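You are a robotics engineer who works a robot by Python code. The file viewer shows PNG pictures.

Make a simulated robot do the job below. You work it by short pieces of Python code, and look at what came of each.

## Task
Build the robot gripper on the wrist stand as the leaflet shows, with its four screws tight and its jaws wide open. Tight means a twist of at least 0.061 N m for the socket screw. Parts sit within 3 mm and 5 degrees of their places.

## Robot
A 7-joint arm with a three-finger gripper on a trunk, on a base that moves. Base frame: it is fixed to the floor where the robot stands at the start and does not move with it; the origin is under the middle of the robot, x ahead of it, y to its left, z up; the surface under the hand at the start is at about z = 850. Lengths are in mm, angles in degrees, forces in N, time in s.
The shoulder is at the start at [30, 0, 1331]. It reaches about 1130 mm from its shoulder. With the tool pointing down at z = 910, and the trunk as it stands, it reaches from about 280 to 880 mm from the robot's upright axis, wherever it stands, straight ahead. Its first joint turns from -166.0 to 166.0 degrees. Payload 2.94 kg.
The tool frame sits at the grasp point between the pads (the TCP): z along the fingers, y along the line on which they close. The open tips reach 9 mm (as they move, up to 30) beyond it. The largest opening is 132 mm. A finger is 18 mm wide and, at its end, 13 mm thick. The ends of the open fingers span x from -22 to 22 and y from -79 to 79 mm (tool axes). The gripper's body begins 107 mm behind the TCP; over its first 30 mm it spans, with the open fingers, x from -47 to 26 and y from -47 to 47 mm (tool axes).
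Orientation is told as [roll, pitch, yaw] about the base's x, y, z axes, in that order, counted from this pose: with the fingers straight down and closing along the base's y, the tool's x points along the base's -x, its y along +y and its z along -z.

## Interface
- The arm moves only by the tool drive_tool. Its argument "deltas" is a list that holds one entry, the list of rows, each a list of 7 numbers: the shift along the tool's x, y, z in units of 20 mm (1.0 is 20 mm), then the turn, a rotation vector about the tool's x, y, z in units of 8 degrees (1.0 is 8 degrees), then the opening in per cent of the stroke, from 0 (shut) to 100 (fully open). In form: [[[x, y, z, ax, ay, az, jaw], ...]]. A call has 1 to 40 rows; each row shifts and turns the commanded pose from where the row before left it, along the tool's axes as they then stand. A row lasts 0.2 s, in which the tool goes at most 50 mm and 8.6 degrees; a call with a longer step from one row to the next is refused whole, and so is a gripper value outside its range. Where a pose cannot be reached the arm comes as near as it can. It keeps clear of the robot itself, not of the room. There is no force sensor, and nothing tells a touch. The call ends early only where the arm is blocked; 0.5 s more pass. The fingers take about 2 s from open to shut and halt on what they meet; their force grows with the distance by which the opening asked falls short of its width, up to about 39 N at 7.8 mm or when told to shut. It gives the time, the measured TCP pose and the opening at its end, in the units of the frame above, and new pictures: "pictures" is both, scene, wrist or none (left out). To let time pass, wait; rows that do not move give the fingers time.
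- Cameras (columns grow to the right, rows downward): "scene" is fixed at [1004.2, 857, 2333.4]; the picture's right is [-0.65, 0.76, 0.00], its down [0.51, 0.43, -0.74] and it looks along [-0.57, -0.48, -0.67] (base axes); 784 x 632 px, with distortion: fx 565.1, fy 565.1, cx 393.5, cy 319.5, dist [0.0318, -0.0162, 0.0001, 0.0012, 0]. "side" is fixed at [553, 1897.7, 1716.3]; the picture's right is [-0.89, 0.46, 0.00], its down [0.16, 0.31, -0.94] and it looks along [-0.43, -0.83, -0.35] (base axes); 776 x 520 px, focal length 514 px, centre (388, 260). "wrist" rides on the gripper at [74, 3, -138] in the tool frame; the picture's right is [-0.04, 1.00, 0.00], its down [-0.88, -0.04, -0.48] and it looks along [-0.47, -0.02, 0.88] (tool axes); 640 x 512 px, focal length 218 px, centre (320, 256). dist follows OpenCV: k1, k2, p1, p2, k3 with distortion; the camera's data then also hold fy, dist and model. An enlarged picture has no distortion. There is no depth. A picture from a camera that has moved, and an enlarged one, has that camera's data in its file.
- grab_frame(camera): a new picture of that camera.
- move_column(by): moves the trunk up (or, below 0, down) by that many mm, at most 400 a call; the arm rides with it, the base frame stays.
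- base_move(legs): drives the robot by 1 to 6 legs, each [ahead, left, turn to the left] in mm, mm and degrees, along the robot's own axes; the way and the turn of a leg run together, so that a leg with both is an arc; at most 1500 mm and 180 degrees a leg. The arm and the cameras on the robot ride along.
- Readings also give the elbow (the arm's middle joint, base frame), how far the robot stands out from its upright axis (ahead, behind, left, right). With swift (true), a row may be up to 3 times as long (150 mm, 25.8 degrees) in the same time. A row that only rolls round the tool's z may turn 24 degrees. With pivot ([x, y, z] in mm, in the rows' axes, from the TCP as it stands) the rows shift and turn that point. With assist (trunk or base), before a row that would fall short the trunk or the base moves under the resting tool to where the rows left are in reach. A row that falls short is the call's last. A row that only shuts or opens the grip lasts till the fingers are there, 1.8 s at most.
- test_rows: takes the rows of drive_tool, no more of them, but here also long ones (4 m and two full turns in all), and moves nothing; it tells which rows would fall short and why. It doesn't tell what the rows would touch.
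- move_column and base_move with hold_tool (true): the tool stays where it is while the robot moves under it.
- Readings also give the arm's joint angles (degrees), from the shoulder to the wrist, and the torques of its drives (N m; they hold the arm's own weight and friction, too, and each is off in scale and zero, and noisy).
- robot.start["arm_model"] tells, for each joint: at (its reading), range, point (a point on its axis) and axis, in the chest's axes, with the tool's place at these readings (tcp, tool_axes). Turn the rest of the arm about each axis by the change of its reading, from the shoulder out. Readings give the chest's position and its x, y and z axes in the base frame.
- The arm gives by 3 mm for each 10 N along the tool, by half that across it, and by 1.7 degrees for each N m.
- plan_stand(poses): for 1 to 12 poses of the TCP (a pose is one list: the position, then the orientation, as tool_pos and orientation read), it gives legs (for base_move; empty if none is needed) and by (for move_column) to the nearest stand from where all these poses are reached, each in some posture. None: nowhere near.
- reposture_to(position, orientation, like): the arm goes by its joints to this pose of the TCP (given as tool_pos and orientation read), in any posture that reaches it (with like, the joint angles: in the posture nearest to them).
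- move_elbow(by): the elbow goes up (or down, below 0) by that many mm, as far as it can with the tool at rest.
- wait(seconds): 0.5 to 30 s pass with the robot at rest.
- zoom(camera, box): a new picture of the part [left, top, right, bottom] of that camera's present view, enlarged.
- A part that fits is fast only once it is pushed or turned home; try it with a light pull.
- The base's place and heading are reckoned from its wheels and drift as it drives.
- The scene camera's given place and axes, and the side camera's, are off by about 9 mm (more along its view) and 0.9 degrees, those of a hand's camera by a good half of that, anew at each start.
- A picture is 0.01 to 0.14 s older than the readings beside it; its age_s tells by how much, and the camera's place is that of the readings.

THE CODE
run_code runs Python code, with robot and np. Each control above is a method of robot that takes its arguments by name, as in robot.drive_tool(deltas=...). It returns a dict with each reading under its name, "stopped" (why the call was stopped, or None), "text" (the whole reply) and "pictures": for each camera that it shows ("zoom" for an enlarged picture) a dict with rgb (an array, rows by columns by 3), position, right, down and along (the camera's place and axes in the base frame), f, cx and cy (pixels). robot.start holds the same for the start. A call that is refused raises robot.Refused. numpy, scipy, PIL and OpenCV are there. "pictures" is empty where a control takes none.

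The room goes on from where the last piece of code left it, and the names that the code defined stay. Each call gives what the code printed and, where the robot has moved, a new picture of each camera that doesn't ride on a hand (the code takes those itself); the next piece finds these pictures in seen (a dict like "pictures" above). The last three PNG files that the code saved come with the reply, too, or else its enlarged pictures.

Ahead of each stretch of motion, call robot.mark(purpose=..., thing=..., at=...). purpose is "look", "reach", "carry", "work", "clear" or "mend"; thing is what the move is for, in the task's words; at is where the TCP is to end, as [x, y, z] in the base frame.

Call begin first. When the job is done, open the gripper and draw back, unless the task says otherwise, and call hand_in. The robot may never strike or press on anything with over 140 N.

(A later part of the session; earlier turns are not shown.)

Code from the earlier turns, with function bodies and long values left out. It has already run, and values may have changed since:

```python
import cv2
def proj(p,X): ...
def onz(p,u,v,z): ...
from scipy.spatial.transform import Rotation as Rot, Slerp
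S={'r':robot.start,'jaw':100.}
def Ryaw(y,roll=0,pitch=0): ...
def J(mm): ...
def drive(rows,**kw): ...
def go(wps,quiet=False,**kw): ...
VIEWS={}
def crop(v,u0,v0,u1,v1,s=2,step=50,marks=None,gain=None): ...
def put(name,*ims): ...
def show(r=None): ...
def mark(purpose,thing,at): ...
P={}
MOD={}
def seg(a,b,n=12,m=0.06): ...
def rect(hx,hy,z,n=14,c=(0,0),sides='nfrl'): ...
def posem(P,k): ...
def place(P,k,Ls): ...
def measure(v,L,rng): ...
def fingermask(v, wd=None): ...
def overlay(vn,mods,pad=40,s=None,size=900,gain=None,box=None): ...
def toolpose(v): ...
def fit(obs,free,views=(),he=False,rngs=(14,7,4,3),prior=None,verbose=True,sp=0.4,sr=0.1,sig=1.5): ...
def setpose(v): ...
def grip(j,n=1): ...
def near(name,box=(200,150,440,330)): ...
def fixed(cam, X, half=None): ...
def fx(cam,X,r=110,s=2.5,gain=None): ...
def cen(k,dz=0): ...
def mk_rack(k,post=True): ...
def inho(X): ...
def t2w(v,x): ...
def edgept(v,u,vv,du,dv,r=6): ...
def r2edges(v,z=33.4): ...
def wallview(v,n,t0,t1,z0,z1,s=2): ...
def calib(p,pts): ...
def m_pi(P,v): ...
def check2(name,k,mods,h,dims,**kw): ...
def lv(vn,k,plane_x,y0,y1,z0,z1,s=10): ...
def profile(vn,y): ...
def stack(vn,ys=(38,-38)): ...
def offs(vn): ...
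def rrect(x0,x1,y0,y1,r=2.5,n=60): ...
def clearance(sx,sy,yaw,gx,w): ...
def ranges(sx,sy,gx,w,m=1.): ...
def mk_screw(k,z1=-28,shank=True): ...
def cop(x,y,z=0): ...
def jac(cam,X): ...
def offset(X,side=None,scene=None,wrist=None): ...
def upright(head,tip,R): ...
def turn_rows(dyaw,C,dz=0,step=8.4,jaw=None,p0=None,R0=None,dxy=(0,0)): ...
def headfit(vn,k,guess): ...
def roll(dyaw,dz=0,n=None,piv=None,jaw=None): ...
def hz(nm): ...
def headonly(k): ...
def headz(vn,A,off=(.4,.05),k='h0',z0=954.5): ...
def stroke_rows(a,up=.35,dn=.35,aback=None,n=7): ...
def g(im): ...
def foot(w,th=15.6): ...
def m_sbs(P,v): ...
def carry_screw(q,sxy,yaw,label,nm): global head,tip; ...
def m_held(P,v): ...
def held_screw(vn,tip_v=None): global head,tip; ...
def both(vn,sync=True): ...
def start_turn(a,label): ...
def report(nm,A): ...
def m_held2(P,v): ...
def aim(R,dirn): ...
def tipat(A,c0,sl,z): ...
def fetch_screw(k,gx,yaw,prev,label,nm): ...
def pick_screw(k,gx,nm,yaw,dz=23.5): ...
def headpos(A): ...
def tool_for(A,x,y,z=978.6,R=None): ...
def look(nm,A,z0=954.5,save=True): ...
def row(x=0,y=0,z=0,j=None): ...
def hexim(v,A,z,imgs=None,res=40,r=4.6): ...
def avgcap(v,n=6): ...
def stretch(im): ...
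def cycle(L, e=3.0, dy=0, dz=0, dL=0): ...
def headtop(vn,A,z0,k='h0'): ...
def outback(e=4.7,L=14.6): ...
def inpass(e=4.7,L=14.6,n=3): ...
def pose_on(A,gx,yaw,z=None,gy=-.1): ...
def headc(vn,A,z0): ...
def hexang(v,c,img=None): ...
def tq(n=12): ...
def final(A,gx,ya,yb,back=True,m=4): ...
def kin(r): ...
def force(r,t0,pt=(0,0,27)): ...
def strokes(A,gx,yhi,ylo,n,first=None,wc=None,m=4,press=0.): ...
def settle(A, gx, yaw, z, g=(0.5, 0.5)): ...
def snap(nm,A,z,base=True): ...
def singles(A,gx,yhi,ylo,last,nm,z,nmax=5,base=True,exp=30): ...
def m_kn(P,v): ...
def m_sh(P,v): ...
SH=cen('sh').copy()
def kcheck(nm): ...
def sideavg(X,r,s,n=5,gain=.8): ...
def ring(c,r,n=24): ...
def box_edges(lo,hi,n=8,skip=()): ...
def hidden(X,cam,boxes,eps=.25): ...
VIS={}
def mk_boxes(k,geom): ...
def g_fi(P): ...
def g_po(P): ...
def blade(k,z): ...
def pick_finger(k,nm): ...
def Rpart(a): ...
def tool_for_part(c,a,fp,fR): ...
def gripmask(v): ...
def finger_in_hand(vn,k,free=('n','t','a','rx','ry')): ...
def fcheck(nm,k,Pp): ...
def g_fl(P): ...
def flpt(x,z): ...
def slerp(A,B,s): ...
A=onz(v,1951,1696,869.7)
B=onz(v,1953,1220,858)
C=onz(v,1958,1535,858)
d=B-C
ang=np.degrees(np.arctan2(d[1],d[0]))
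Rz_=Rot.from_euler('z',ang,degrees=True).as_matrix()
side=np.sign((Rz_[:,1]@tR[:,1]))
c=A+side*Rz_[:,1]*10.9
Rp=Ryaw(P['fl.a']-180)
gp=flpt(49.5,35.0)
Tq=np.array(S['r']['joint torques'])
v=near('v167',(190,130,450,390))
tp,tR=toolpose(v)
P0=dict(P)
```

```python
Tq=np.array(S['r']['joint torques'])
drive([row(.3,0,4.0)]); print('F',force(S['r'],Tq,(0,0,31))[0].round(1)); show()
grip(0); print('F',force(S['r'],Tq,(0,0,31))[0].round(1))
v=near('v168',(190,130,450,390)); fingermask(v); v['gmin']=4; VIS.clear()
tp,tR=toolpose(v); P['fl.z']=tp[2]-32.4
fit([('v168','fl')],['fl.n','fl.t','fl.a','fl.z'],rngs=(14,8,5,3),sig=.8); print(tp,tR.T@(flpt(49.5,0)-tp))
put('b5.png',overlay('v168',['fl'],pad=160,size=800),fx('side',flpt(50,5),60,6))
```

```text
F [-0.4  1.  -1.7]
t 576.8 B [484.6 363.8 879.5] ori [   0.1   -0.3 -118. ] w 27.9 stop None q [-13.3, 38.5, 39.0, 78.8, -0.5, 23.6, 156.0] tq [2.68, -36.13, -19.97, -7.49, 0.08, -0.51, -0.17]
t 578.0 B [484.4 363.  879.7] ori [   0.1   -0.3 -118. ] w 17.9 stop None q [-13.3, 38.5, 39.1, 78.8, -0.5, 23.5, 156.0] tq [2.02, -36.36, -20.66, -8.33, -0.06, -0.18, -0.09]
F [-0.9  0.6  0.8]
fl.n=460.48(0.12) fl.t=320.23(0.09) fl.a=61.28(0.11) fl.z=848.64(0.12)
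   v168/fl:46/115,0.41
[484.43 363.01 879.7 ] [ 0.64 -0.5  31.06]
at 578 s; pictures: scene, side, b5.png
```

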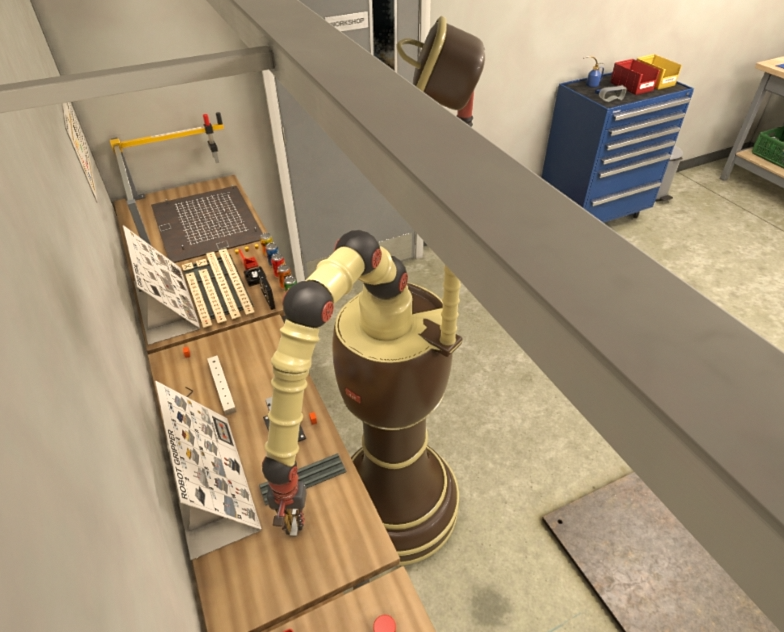

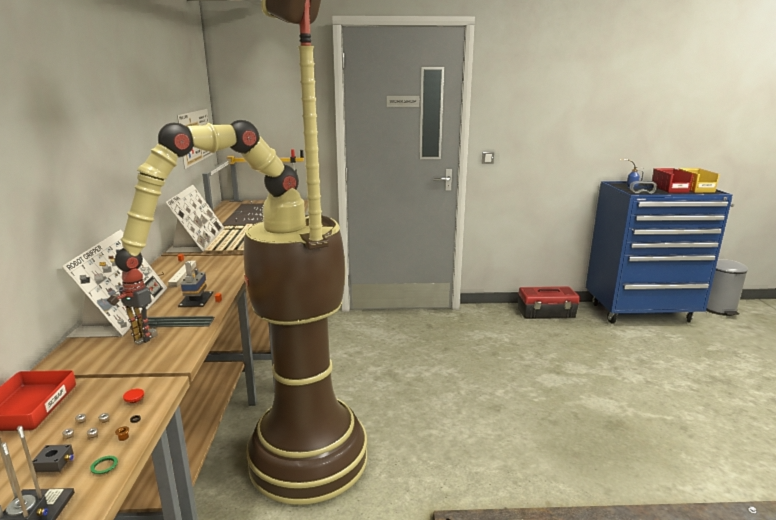

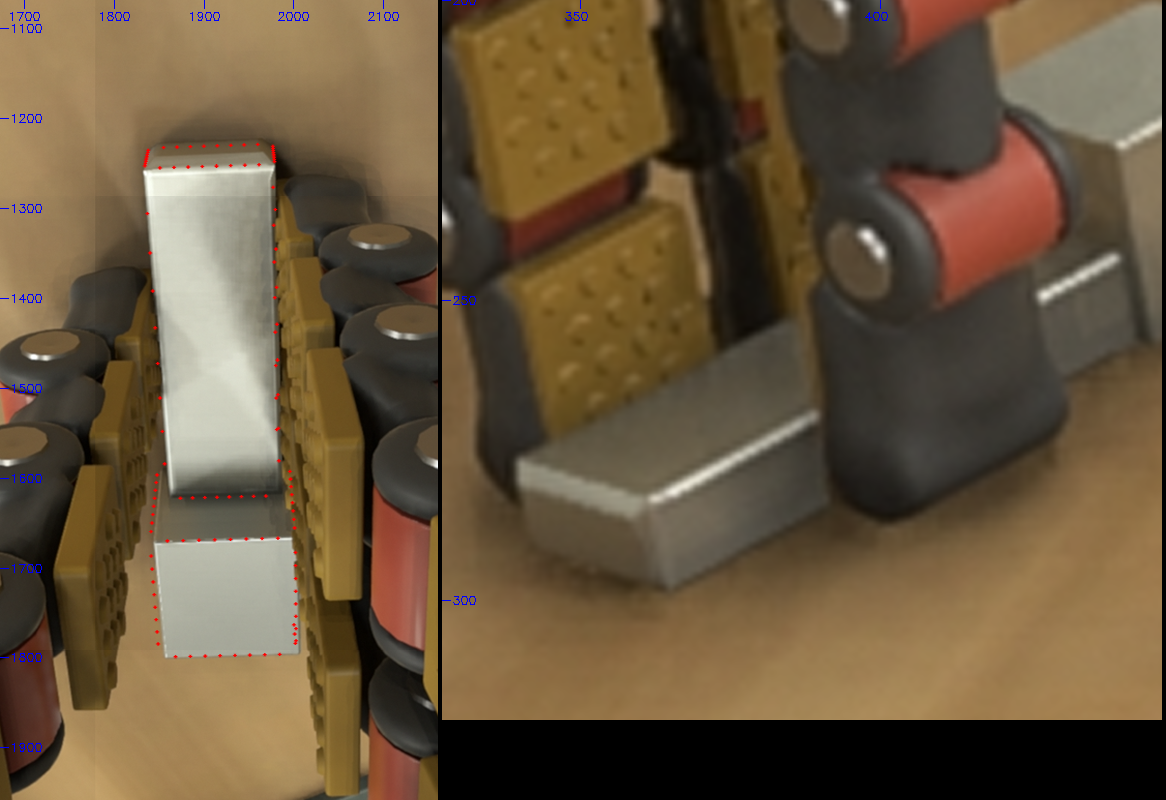

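```python
v=VIEWS['v168']; v['mask'][:]=0; VIS.clear(); tp,tR=toolpose(v); P['fl.z']=tp[2]-32.0
fit([('v168','fl')],['fl.n','fl.t','fl.a','fl.z','fl.rx','fl.ry'],rngs=(8,5,3),sig=.8,prior={'fl.rx':(0,.3),'fl.ry':(0,.3),'fl.z':(tp[2]-32,.3)})
R,c=posem(P,'fl'); fp=tR.T@(c+R[:,2]*P['fi.L']/2-tp); fR=tR.T@np.array([-R[:,2],R[:,1],R[:,0]]).T
print(fp,fR.round(3))
Pp=cen('pR').copy()
tg,RH=tool_for_part([Pp[0],Pp[1],978.],89.0,fp,fR); print(tg,RH.round(3))
mark('carry','metal finger',tg-[0,0,30])
p=S['p'].copy(); Rp=S['R'].copy()
go([(p+[0,0,45],Rp,15),(np.array([485,290,985.]),slerp(Rp,RH,.2),30),(np.array([485,120,1030.]),slerp(Rp,RH,.7),35),(np.array([480,tg[1]-5,1032.]),RH,30),(tg,RH,20)],blend=30,wmax=6.5)
TH=np.array(S['r']['joint torques']); print(S['r']['elbow'])
v=near('v169',(170,110,470,400))
put('b6.png',overlay('v169',['co','pR'],pad=300,size=1000),fx('side',Pp,90,4))
```

```text
fl.n=461.08(0.09) fl.t=319.90(0.10) fl.a=61.82(0.05) fl.z=848.42(0.12) fl.rx=0.14(0.20) fl.ry=-0.16(0.18)
   v168/fl:79/104,0.41
[-48.95  -0.39  20.69] [[ 0.01  0.    1.  ]
 [-0.   -1.    0.  ]
 [ 1.   -0.   -0.01]]
[ 404.97  -32.59 1027.11] [[-0.    1.    0.02]
 [ 0.01 -0.02  1.  ]
 [ 1.    0.   -0.01]]
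t 584.1 B [ 402.1  -33.  1023.3] ori [ 11.2  89.6 -80.3] w 17.9 stop None q [64.8, 30.2, 80.0, 51.0, 52.3, 101.3, 14.5] tq [2.18, -28.92, -15.71, -5.45, 0.74, 2.26, -0.2]
  err [-2.89 -0.37 -3.81] rows 25
[163.4, -278.5, 1404.3]
at 584 s; pictures: scene, side, b6.png
```

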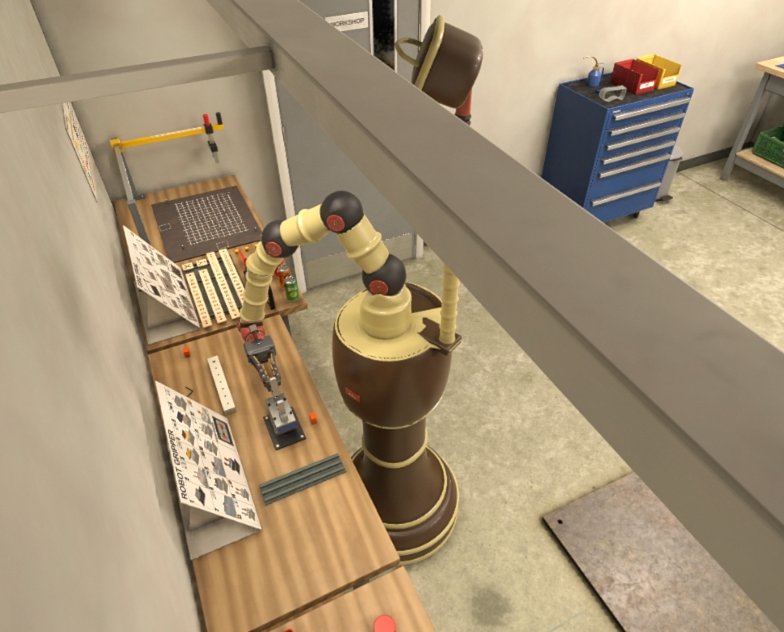

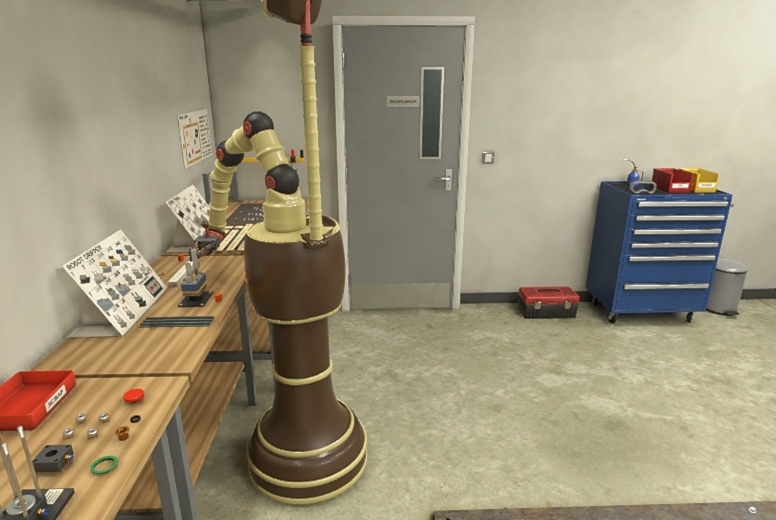

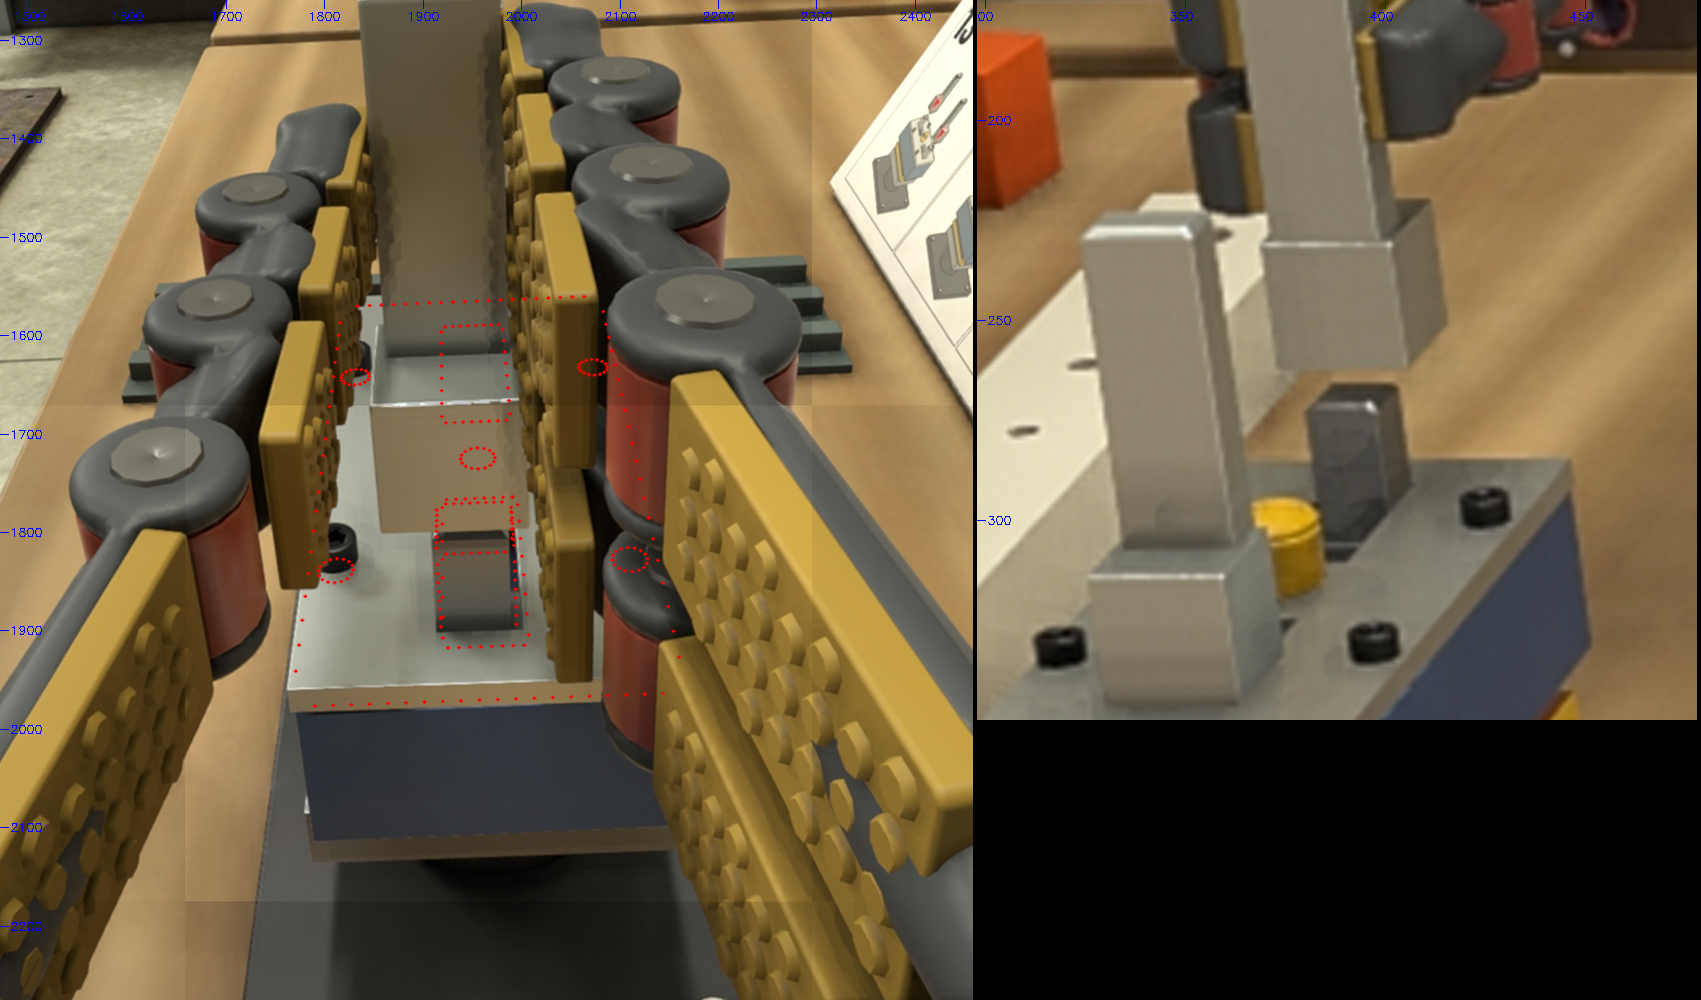

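```python
print(VIEWS['v169'].keys()); print({k:round(x,2) for k,x in P.items() if k.startswith(('co.','pR.','po.','ho.'))}); print(list(MOD))
put('b7.png',fx('scene',Pp+[0,0,10],70,6),fx('side',Pp+[0,0,10],70,6))
```

```text
dict_keys(['position', 'right', 'down', 'along', 'f', 'cx', 'cy', 'age_s', 'rgb', 'small', 'Rc', 'pc', 'tp', 'tR', 'w', 'q', 'Rn', 'pn', 'corr', 'mask', 'have'])
{'co.n': 406.78, 'co.t': 29.34, 'co.z': 946.65, 'co.a': -0.78, 'co.W': 60.03, 'co.L': 119.81, 'co.h': 5, 'ho.n': 408.02, 'ho.t': 29.11, 'ho.z': 941.67, 'ho.a': -0.48, 'ho.W': 59.79, 'ho.L': 119.75, 'ho.h': 29.72, 'ho.w': 41.19, 'ho.l': 102.21, 'ho.d': 11.91, 'ho.r': 5.37, 'co.r': 3.31, 'co.sw': 13.8, 'co.s0': 12.04, 'co.s1': 48.98, 'ho.rx': 0, 'ho.ry': 0, 'co.rx': 0, 'co.ry': 0, 'pR.n': 405.17, 'pR.t': -12.29, 'pR.z': 964.87, 'pR.a': -1.01, 'pR.rx': 0, 'pR.ry': 0, 'po.w': 5.97, 'po.h': 17.0}
['strip', 'st', 'ye', 'br', 'yeb', 'brb', 'co', 'ho', 'hob', 'sb', 'stf', 'wa', 'r1', 'r1n', 'r1f', 'r2', 'r2n', 'r2f', 'pi', 's0', 's1', 's2', 's3', 'h0', 'h1', 'h2', 'h3', 'sbs', 'hs', 'kn', 'sh', 'f1', 'f2', 'pL', 'pR', 'fl']
at 584 s; pictures: b7.png
```

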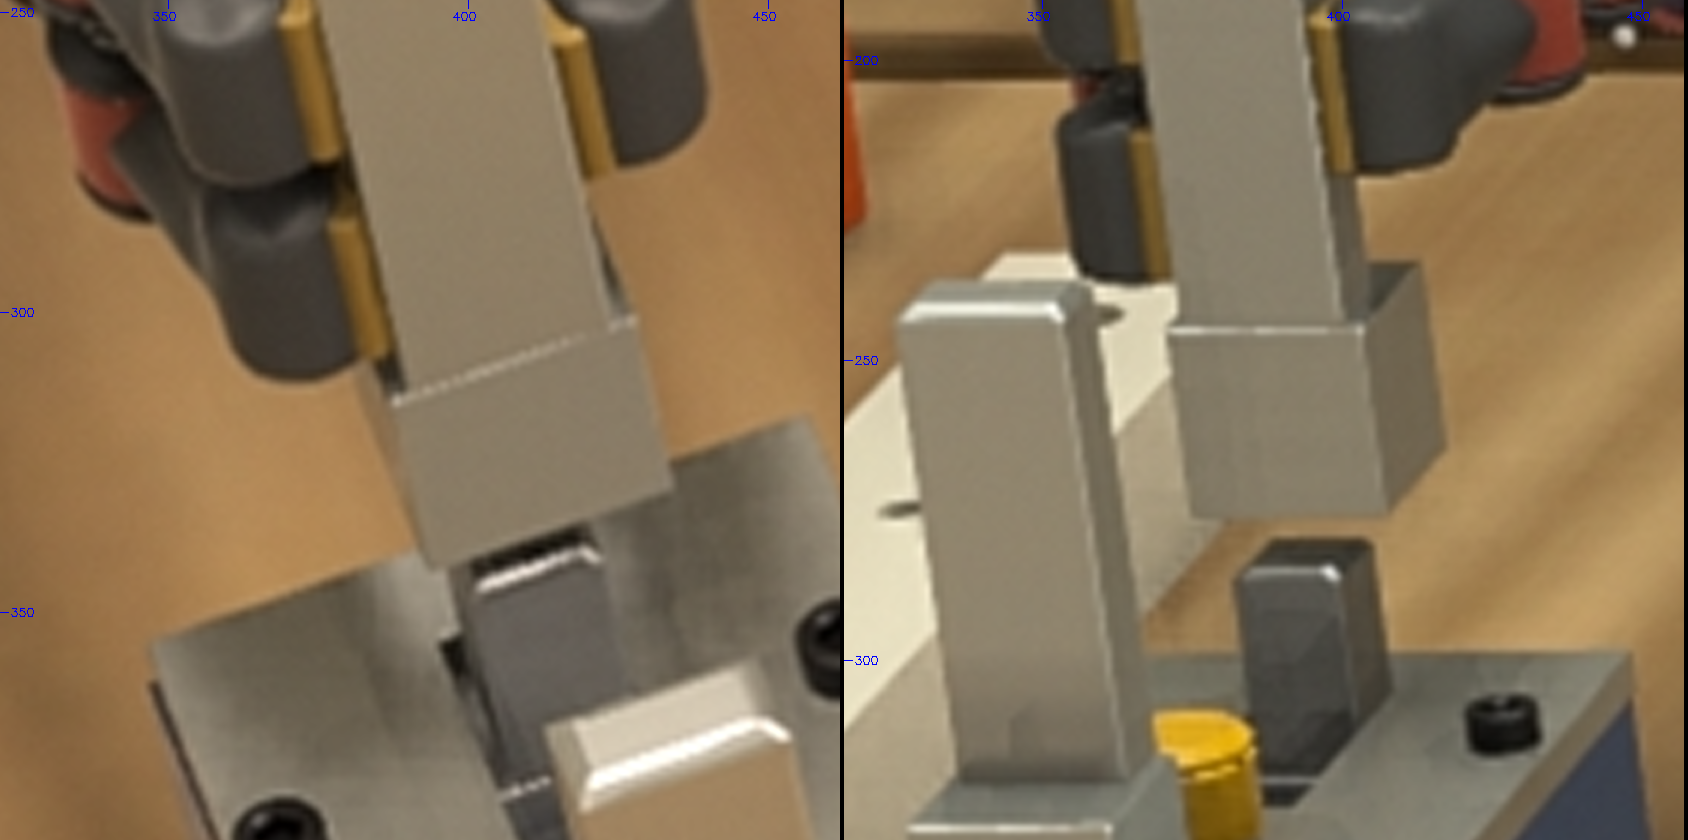

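```python
from scipy.optimize import least_squares
def wboxes(keys):
    out=[]
    for k in keys:
        R,c=posem(P,k)
        if k in('f1','f2'): bs=g_fi(P)[0]
        elif k=='co': bs=[([-30,-59.9,-35],[30,59.9,0])]
        elif k=='pR': bs=[([-5.97,-5.97,-20],[5.97,5.97,1.3])]
        elif k=='kn': bs=[([-7.5,-7.5,0],[7.5,7.5,13])]
        elif k in('q1','q2'): bs=g_q(P)[0]
        out.append((R,c,bs))
    return out
def vislines(Ls,cam,keys):
    W=wboxes(keys); out=[]
    for L in Ls:
        h=np.zeros(len(L),bool)
        for R,c,bs in W: h|=hidden((L-c)@R,R.T@(cam-c),bs)
        out.append(~h)
    return out
def lines_of(k):
    if k in('f1','f2'): return place(P,k,g_fi(P)[1])
    if k in('q1','q2'): return place(P,k,g_q(P)[1])
    if k=='co': return place(P,'co',rect(P['co.W']/2,P['co.L']/2,0,24)+[seg([-30,-59.9,-5],[30,-59.9,-5],16),seg([-6.9,-48.98,0],[6.9,-48.98,0],6)])
    if k=='pR': return place(P,'pR',[seg([a*5.97,b*5.97,-16],[a*5.97,b*5.97,-1],8) for a in(1,-1) for b in(1,-1)])
def mfit(views,parts,free,occ,rngs=(6,4,3,2),prior=None,wfree=True,skip=()):
    """views: dict name->view; fixed views get a picture shift, the wrist view a pose correction"""
    prior=prior or {}
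    def setx(x):
        i=0
        for k in free: P[k]=x[i]; i+=1
        for n,v in views.items():
            if 'corr' in v:
                if wfree: v['corr']=x[i:i+6].copy(); setpose(v); i+=6
            else: v['cx'],v['cy']=v['c0']+x[i:i+2]; i+=2
    x=[P[k] for k in free]; mu=[prior.get(k,(P[k],1e3))[0] for k in free]; sd=[prior.get(k,(0,1e3))[1] for k in free]
    for n,v in views.items():
        if 'corr' in v:
            if wfree: x+=list(v['corr']); mu+=[0]*6; sd+=[.3]*3+[4]*3
        else:
            v.setdefault('c0',np.array([v['cx'],v['cy']],float)); x+=list(np.array([v['cx'],v['cy']])-v['c0']); mu+=[0,0]; sd+=[50,50]
    x=np.array(x,float);mu=np.array(mu,float);sd=np.array(sd,float)
    for rg in rngs:
        setx(x); M={}
        for n,v in views.items():
            for k in parts:
                if (n,k) in skip: continue
                Ls=lines_of(k); vis=vislines(Ls,v['position'],occ); r_=rg*(2.5 if 'corr' in v else 1)
                M[n,k]=[(lambda m:(m[0],m[1],m[2]&o))(measure(v,L,r_)) for L,o in zip(Ls,vis)]
        def res(x,parts_=False):
            setx(x); out={}; Lk={k:lines_of(k) for k in parts}
            for (n,k),ms in M.items():
                v=views[n]; out[n,k]=np.concatenate([((proj(v,L)-m[0])*m[1]).sum(1)[m[2]] for L,m in zip(Lk[k],ms)])/(.7 if 'corr' in v else .35)
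            return out if parts_ else np.concatenate(list(out.values())+[(x-mu)/sd])
        s=least_squares(res,x,loss='cauchy',f_scale=max(1,rg/2.5),x_scale=1.); x=s.x
    out=res(x,True); cov=np.linalg.pinv(s.jac.T@s.jac)
    print(' '.join('%s=%.2f(%.2f)'%(k,x[i],np.sqrt(cov[i,i])) for i,k in enumerate(free)))
    print('  ',' '.join('%s/%s %d/%d'%(n,k,(np.abs(e)<1.7).sum(),len(e)) for (n,k),e in out.items()),{n:(v['corr'].round(2) if 'corr' in v else (np.array([v['cx'],v['cy']])-v['c0']).round(2)) for n,v in views.items()})
def mover(v,parts,occ,X,r,s):
    u,w=proj(v,X); u0,v0=int(u-r),int(w-r); im=crop(v,u0,v0,u0+2*r,v0+2*r,s)
    for k in parts:
        Ls=lines_of(k)
        for L,o in zip(Ls,vislines(Ls,v['position'],occ)):
            for a in proj(v,L)[o]: cv2.circle(im,(int((a[0]-u0+.5)*s*16-8),int((a[1]-v0+.5)*s*16-8)),18,(255,0,0),-1,cv2.LINE_AA,4)
    return im
def two(X):
    V={}
    for cam in('side','scene'):
        v=fixed(cam,X); v['c0']=np.array([v['cx'],v['cy']],float); v['cx']+=SH[cam][0]; v['cy']+=SH[cam][1]; v['gmin']=4; V[cam]=v
    return V
SH={'side':(3.1,8.8),'scene':(0,0)}
V=two(Pp+[0,0,10])
print(proj(V['scene'],Pp+[0,0,1.3]),proj(V['side'],Pp+[0,0,1.3]))
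```

```text
[394.43 328.96] [392.73 280.89]
at 584 s; pictures: 3210_zoom.png, 3211_zoom.png
```

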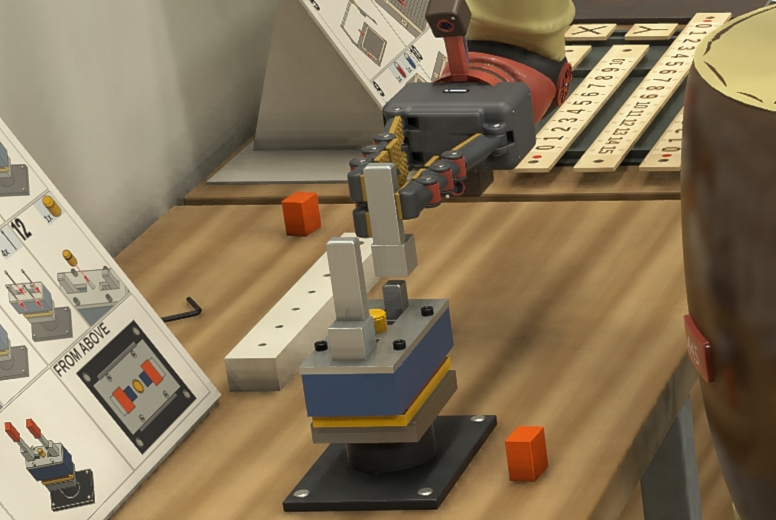

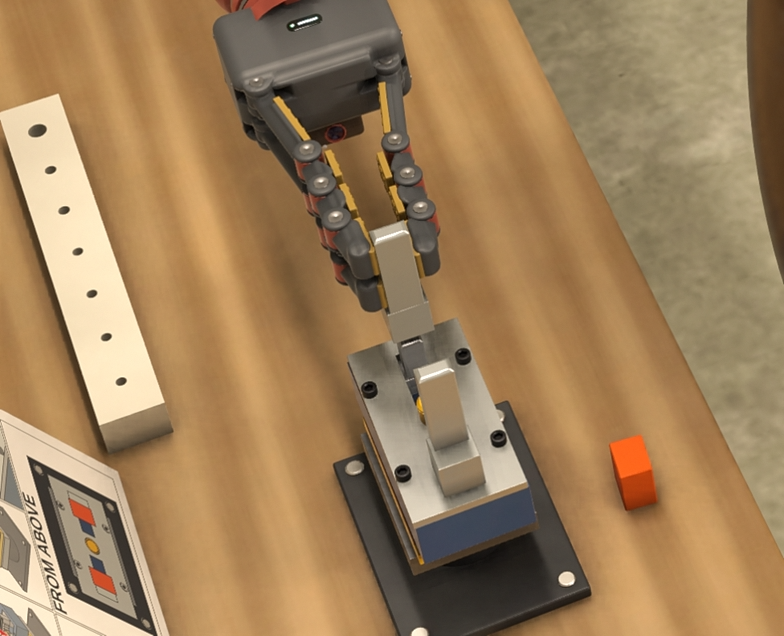

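```python
SH={'side':(4.5,10.2),'scene':(15.5,8.5)}
V=two(Pp+[0,0,10]); occ=['co','pR','f1','kn']
P.update({'f2.n':403.,'f2.t':-12.,'f2.z':978.,'f2.a':89.,'f2.rx':0,'f2.ry':0})
mfit(V,['co','pR','f1'],['f1.t'],occ+['f2'],rngs=(4,3,2,2))
mfit(V,['co','pR','f1','f2'],['f2.n','f2.t','f2.z','f2.a','f2.rx','f2.ry'],occ+['f2'],rngs=(5,3,2,2),prior={'f2.a':(89,.5),'f2.rx':(0,.5),'f2.ry':(0,.5)})
print(cen('f2')-Pp)
put('b8.png',mover(V['scene'],['co','pR','f1','f2'],occ+['f2'],Pp+[0,0,20],110,4),mover(V['side'],['co','pR','f1','f2'],occ+['f2'],Pp+[0,0,20],110,4))
```

```text
f1.t=71.23(0.10)
   side/co 61/74 side/pR 23/23 side/f1 82/113 scene/co 39/81 scene/pR 2/18 scene/f1 51/107 {'side': array([3.52, 9.32]), 'scene': array([15.24,  7.71])}
f2.n=403.80(0.05) f2.t=-16.92(0.13) f2.z=972.03(0.10) f2.a=89.43(0.23) f2.rx=0.17(0.07) f2.ry=-1.12(0.11)
   side/co 57/73 side/pR 23/23 side/f1 80/112 side/f2 89/107 scene/co 40/80 scene/pR 3/17 scene/f1 50/107 scene/f2 74/104 {'side': array([3.51, 9.31]), 'scene': array([15.26,  7.7 ])}
[-1.37 -4.62  7.15]
at 584 s; pictures: b8.png
```

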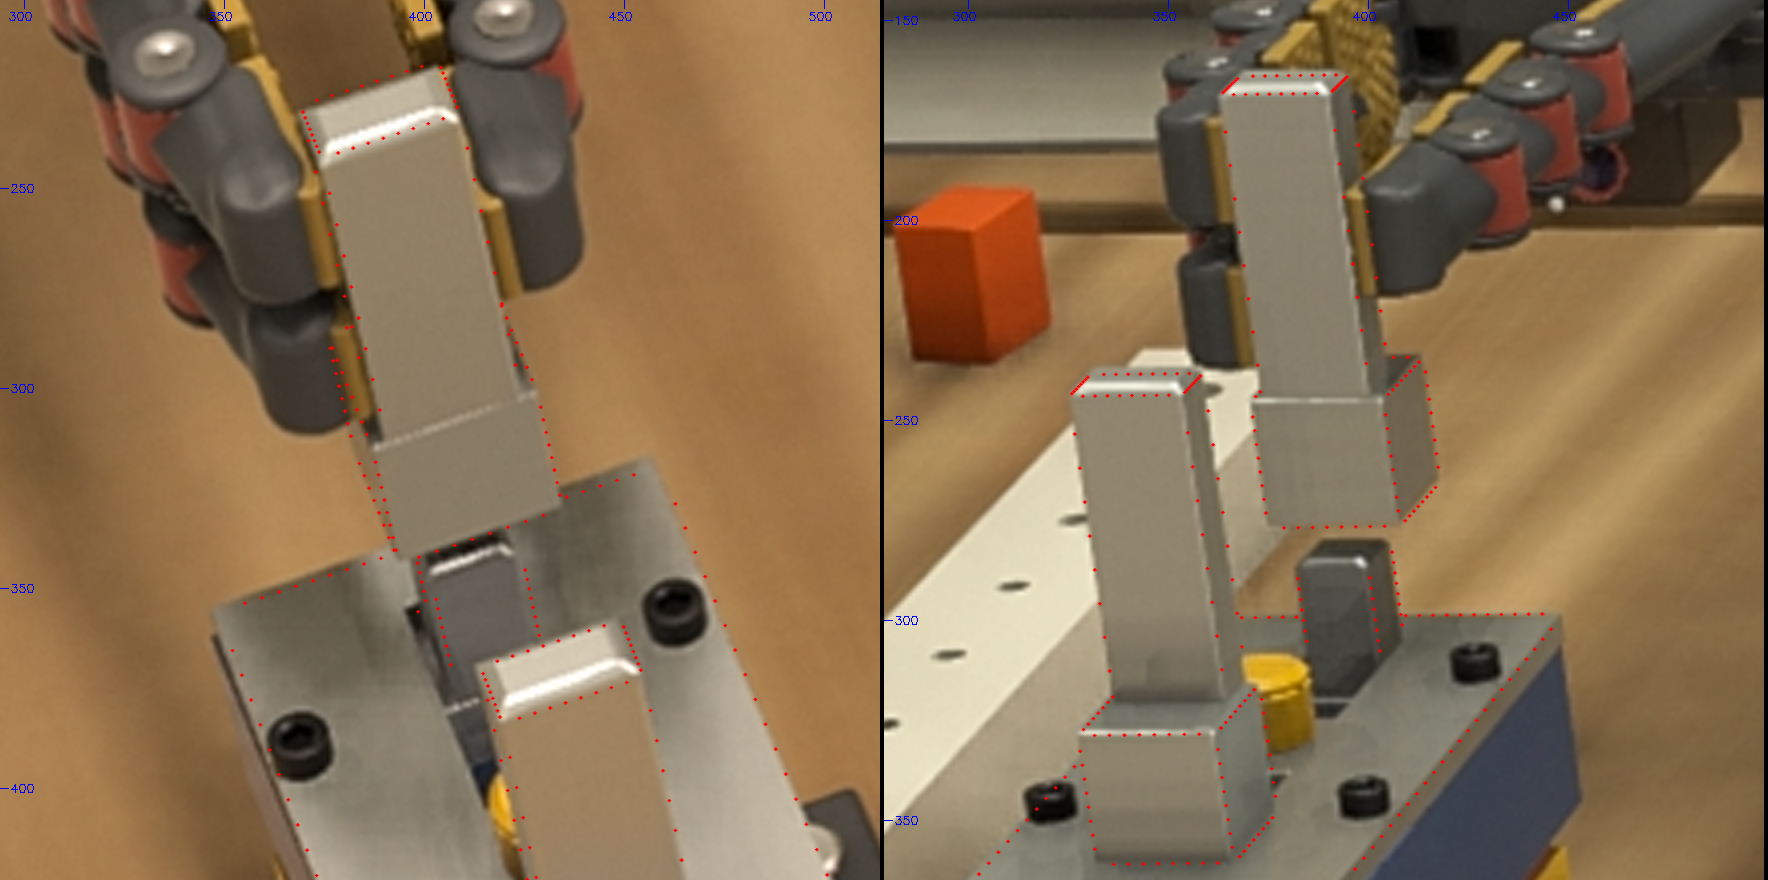

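```python
v=VIEWS['v169']; v['gmin']=5
def hmask(v):
    m=np.ones(v['mask'].shape,np.uint8)
    cv2.fillPoly(m,[np.array([[1825,1200],[1985,1200],[1990,1600],[2012,1700],[2012,1955],[2075,1965],[2075,2200],[1650,2400],[1700,1870],[1810,1865],[1838,1700],[1850,1500]])//8],0)
    v['mask']=m
hmask(v)
tp,tR=toolpose(v); print(tp,tp+tR@fp)
v['corr']=np.array([0,0,0,1.,-2.5,-2.5]); setpose(v)
VV=dict(V); VV['w']=v
mfit(VV,['co','pR','f1','f2'],['f2.n','f2.t','f2.z','f2.a','f2.rx','f2.ry','pR.n','pR.t'],occ+['f2'],rngs=(5,4,3,2,2),prior={'f2.a':(89,.5),'f2.rx':(0,.5),'f2.ry':(0,.5),'pR.n':(405.17,.2),'pR.t':(-12.29,.2)},skip=[('w','f1')])
print(cen('f2')-Pp); tp,tR=toolpose(v); R,c=posem(P,'f2'); print(tp,tR.T@(c-tp),fp,Rot.from_matrix(fR.T@tR.T@R).as_rotvec(degrees=True))
put('b9.png',mover(v,['co','pR','f2'],occ+['f2'],Pp+[0,0,10],330,1.5),mover(V['side'],['co','pR','f1','f2'],occ+['f2'],Pp+[0,0,20],110,4))
```

```text
[ 402.09  -32.96 1023.3 ] [402.29 -12.6  974.21]
f2.n=403.73(0.05) f2.t=-16.59(0.12) f2.z=972.39(0.09) f2.a=89.37(0.18) f2.rx=0.05(0.06) f2.ry=-0.26(0.14) pR.n=405.76(0.05) pR.t=-13.62(0.20)
   side/co 59/73 side/pR 24/24 side/f1 84/112 side/f2 91/108 scene/co 42/79 scene/pR 17/20 scene/f1 52/109 scene/f2 70/110 w/co 25/39 w/pR 15/15 w/f2 53/83 {'side': array([3.64, 9.25]), 'scene': array([15.12,  7.77]), 'w': array([ 2.19, -0.02, -0.2 ,  1.24, -4.22, -2.41])}
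[-1.45 -4.29  7.51]
[ 403.32  -37.18 1020.89] [-49.13  -0.24  19.06] [-48.95  -0.39  20.69] [-0.06  2.    0.83]
at 584 s; pictures: b9.png
```

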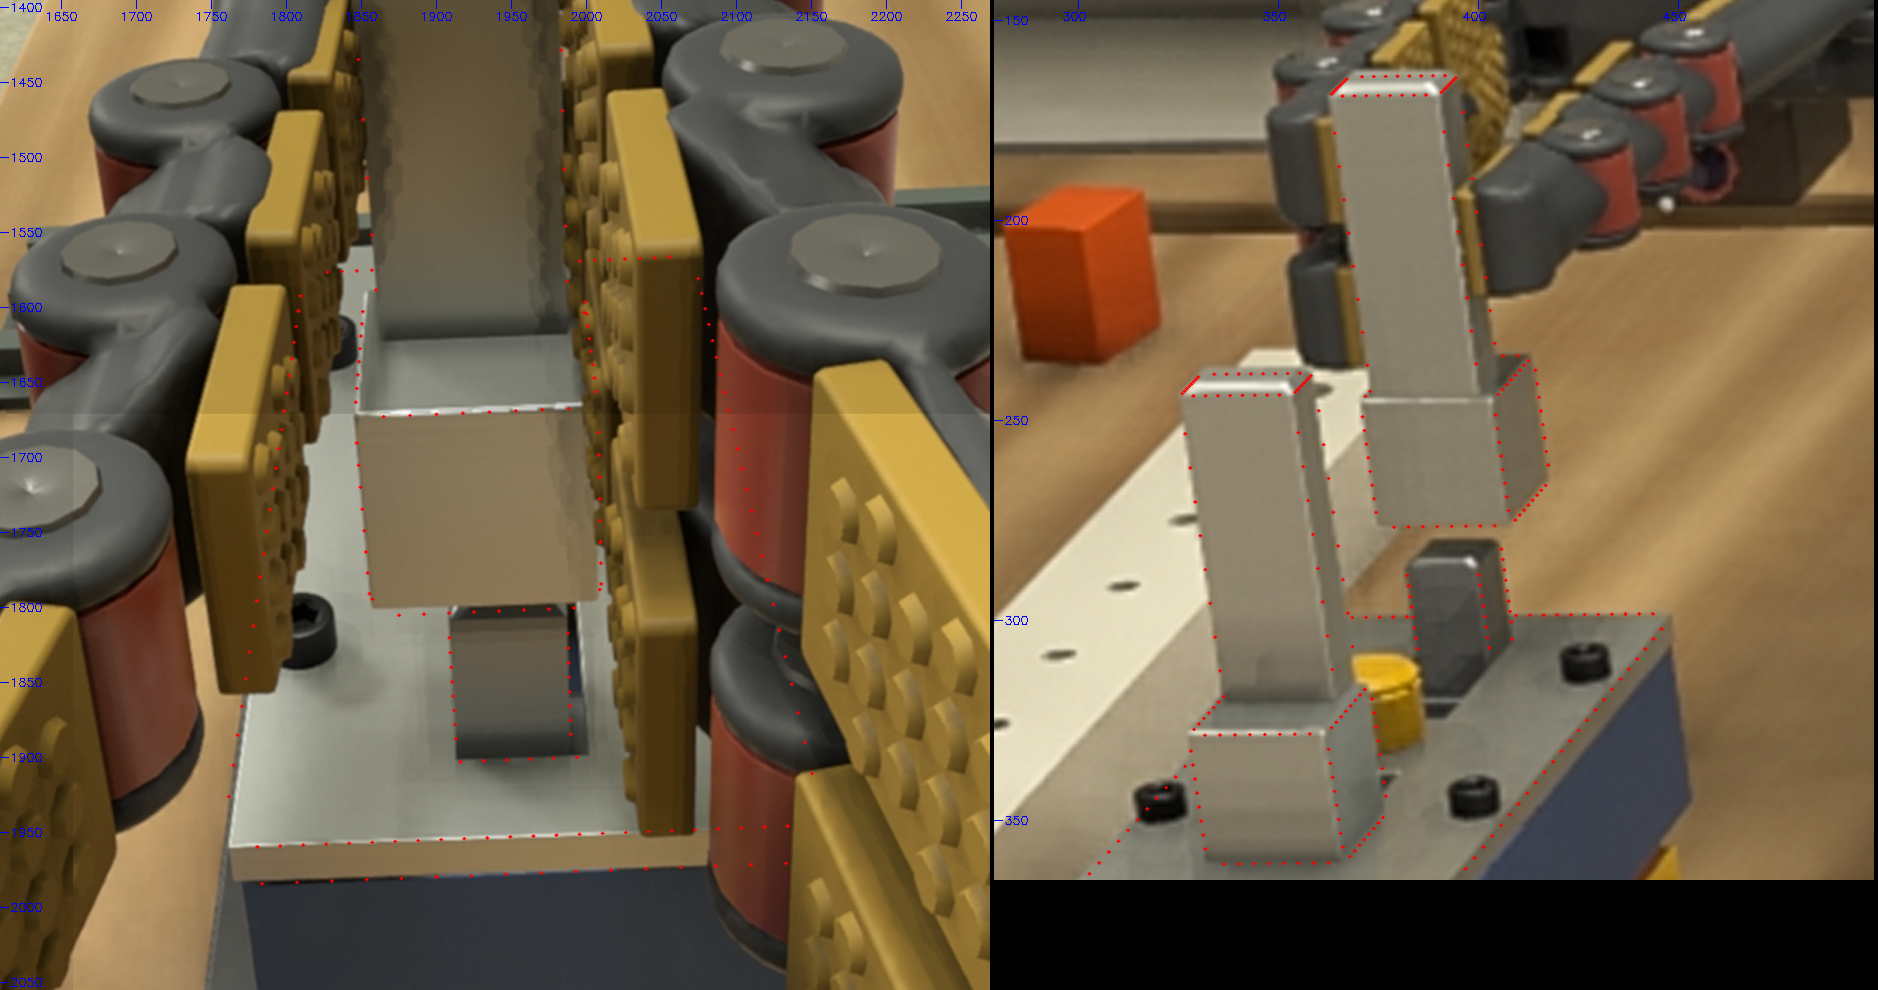

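```python
def mfit(views,parts,free,occ,rngs=(6,4,3,2),prior=None,skip=(),held=None,sr=.3,sp=4):
    prior=prior or {}
    def setx(x):
        i=0
        for k in free: P[k]=x[i]; i+=1
        for n,v in views.items():
            if 'corr' in v:
                v['corr']=x[i:i+6].copy(); setpose(v); i+=6
                if held:
                    k,hp,hR=held; tp,tR=toolpose(v); c=tp+tR@(hp+x[i:i+3]); e=Rot.from_matrix(tR@Rot.from_rotvec(x[i+3:i+6],degrees=True).as_matrix()@hR).as_euler('xyz',degrees=True); i+=6
                    P.update({k+'.n':c[0],k+'.t':c[1],k+'.z':c[2],k+'.rx':e[0],k+'.ry':e[1],k+'.a':e[2]})
            else: v['cx'],v['cy']=v['c0']+x[i:i+2]; i+=2
    x=[P[k] for k in free]; mu=[prior.get(k,(P[k],1e3))[0] for k in free]; sd=[prior.get(k,(0,1e3))[1] for k in free]
    for n,v in views.items():
        if 'corr' in v:
            x+=list(v['corr']); mu+=[0]*6; sd+=[sr/3]*3+[sp/3]*3
            if held: x+=[0]*6; mu+=[0]*6; sd+=[.15]*3+[.15]*3
        else: x+=list(np.array([v['cx'],v['cy']])-v['c0']); mu+=[0,0]; sd+=[50,50]
    x=np.array(x,float);mu=np.array(mu,float);sd=np.array(sd,float)
    for rg in rngs:
        setx(x); M={}
        for n,v in views.items():
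            for k in parts:
                if (n,k) in skip: continue
                Ls=lines_of(k); vis=vislines(Ls,v['position'],occ); r_=rg*(2.5 if 'corr' in v else 1)
                M[n,k]=[(lambda m:(m[0],m[1],m[2]&o))(measure(v,L,r_)) for L,o in zip(Ls,vis)]
        def res(x,parts_=False):
            setx(x); out={}; Lk={k:lines_of(k) for k in parts}
            for (n,k),ms in M.items():
                v=views[n]; out[n,k]=np.concatenate([((proj(v,L)-m[0])*m[1]).sum(1)[m[2]] for L,m in zip(Lk[k],ms)])/(.9 if 'corr' in v else .45)
            if parts_: return out
            e=np.concatenate(list(out.values())); fs=max(1,rg/2.5)
            return np.concatenate([np.sign(e)*fs*np.sqrt(np.log1p((e/fs)**2)),(x-mu)/sd])
        s=least_squares(res,x); x=s.x
    out=res(x,True); cov=np.linalg.pinv(s.jac.T@s.jac)
    print(' '.join('%s=%.2f(%.2f)'%(k,x[i],np.sqrt(cov[i,i])) for i,k in enumerate(free)))
    print('  ',' '.join('%s/%s %d/%d'%(n,k,(np.abs(e)<1.5).sum(),len(e)) for (n,k),e in out.items()),'x',x[len(free):].round(2))
_lo=lines_of
def lines_of(k):
    if k=='hb': return place(P,'ho',[seg([-29.9,-59.9,-29.72],[29.9,-59.9,-29.72],16),seg([-29.9,-59.9,-28],[-29.9,-59.9,-2],10)])
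    if k=='pRt': return place(P,'pR',[seg([-5,-5.97,0],[5,-5.97,0],8)])
    return _lo(k)
P.update({'pR.n':405.17,'pR.t':-12.29})
v['corr']=np.array([0,0,0,1.,-3.5,-1.5]); setpose(v)
sk=[('w','f1'),('side','hb'),('scene','hb'),('side','pRt'),('scene','pRt')]
mfit({'w':v},['co','pR','hb','pRt'],[],occ+['f2'],rngs=(5,4,3,2,2))
tp,tR=toolpose(v); print('wrist only',tp+tR@fp-Pp)
mfit(VV,['co','pR','f1','f2','hb','pRt'],['pR.n','pR.t'],occ+['f2'],rngs=(4,3,2,2),prior={'pR.n':(405.17,.1),'pR.t':(-12.29,.1)},skip=sk,held=('f2',fp,fR))
print(cen('f2')-cen('pR'),[round(P['f2.'+a],2) for a in('a','rx','ry')])
put('b10.png',mover(v,['co','pR','f2','hb','pRt'],occ+['f2'],Pp+[0,0,0],380,1.3),mover(V['side'],['co','pR','f1','f2'],occ+['f2'],Pp+[0,0,20],110,4))
```

```text
w/co 39/39 w/pR 15/15 w/hb 11/23 w/pRt 0/3 x [-0.1  -0.11  0.04  0.63 -2.12 -1.13]
wrist only [-2.16 -2.52  8.17]
pR.n=405.48(0.04) pR.t=-12.54(0.07)
   side/co 59/73 side/pR 23/24 side/f1 89/112 side/f2 97/107 scene/co 35/83 scene/pR 16/21 scene/f1 49/114 scene/f2 57/106 w/co 37/40 w/pR 16/16 w/f2 56/83 w/hb 9/23 w/pRt 8/8 x [ 3.74  9.31 14.32  7.04 -0.03 -0.22  0.03  0.81 -2.39 -0.94 -0.19  0.16 -0.3   0.05  0.03 -0.14]
[-2.04 -2.79  8.19] [np.float64(88.81), np.float64(-0.26), np.float64(-0.06)]
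at 584 s; pictures: b10.png
```

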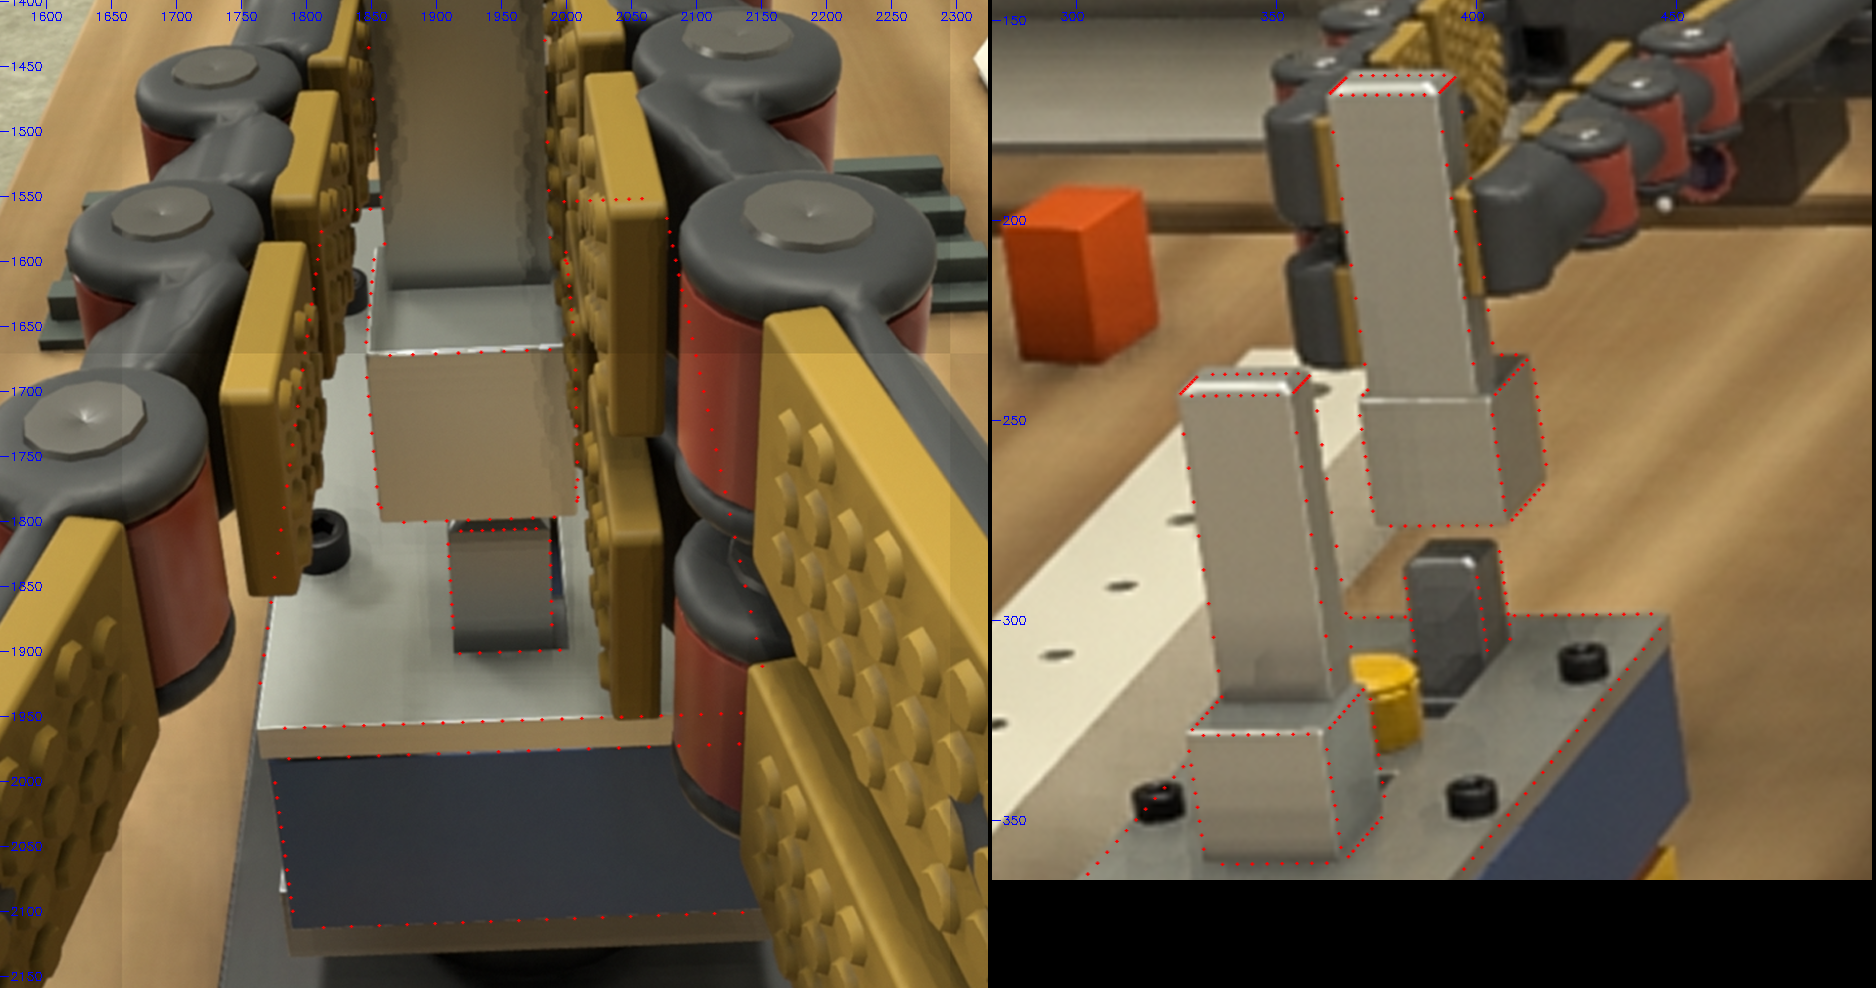

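```python
def rel(*ds,j=None): return drive([row(*(S['R'].T@np.array(d,float)),j=j) for d in ds])
SH={'side':(3.74,9.31),'scene':(14.3,7.04)}
def hcheck(nm,guess):
    print('F',force(S['r'],TH,fp)[0].round(1))
    v=near(nm,(190,170,450,400)); hmask(v); v['gmin']=5; tp,tR=toolpose(v)
    v['corr']=np.r_[0,0,0,np.array(guess)-(tp+tR@fp)]; setpose(v)
    VV=two(Pp+[0,0,10]); VV['w']=v
    mfit(VV,['co','pR','f1','f2','hb'],['pR.n','pR.t'],occ+['f2'],rngs=(6,4,3,2,2),prior={'pR.n':(P['pR.n'],.15),'pR.t':(P['pR.t'],.15)},skip=sk,held=('f2',fp,fR))
    print(cen('f2'),cen('f2')-cen('pR'),[round(float(P['f2.'+a]),2) for a in('a','rx','ry')])
    put('c'+nm[-1]+'.png',mover(v,['co','pR','f2','hb'],occ+['f2'],Pp+[0,0,0],330,1.3),mover(VV['side'],['co','pR','f1','f2'],occ+['f2'],Pp+[0,0,20],105,4))
c0=cen('f2').copy(); d=np.array([2.05,2.7,-4.5])
rel(d*.5,d*.5); hcheck('v170',c0+d)
```

```text
F [-0.1 -0.9  0.1]
pR.n=405.61(0.05) pR.t=-12.59(0.13)
   side/co 55/73 side/pR 18/24 side/f1 87/110 side/f2 94/107 scene/co 47/79 scene/pR 12/16 scene/f1 60/112 scene/f2 51/101 w/co 39/42 w/pR 17/19 w/f2 51/82 w/hb 17/23 x [ 3.85  9.22 14.89  7.52  0.01 -0.38  0.01 -0.83 -3.12 -2.44 -0.16  0.18 -0.36  0.04 -0.03 -0.16]
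[405.62 -12.79 968.66] [ 0.   -0.2   3.78] [88.88, -0.42, -0.15]
at 585 s; pictures: scene, side, c0.png
```

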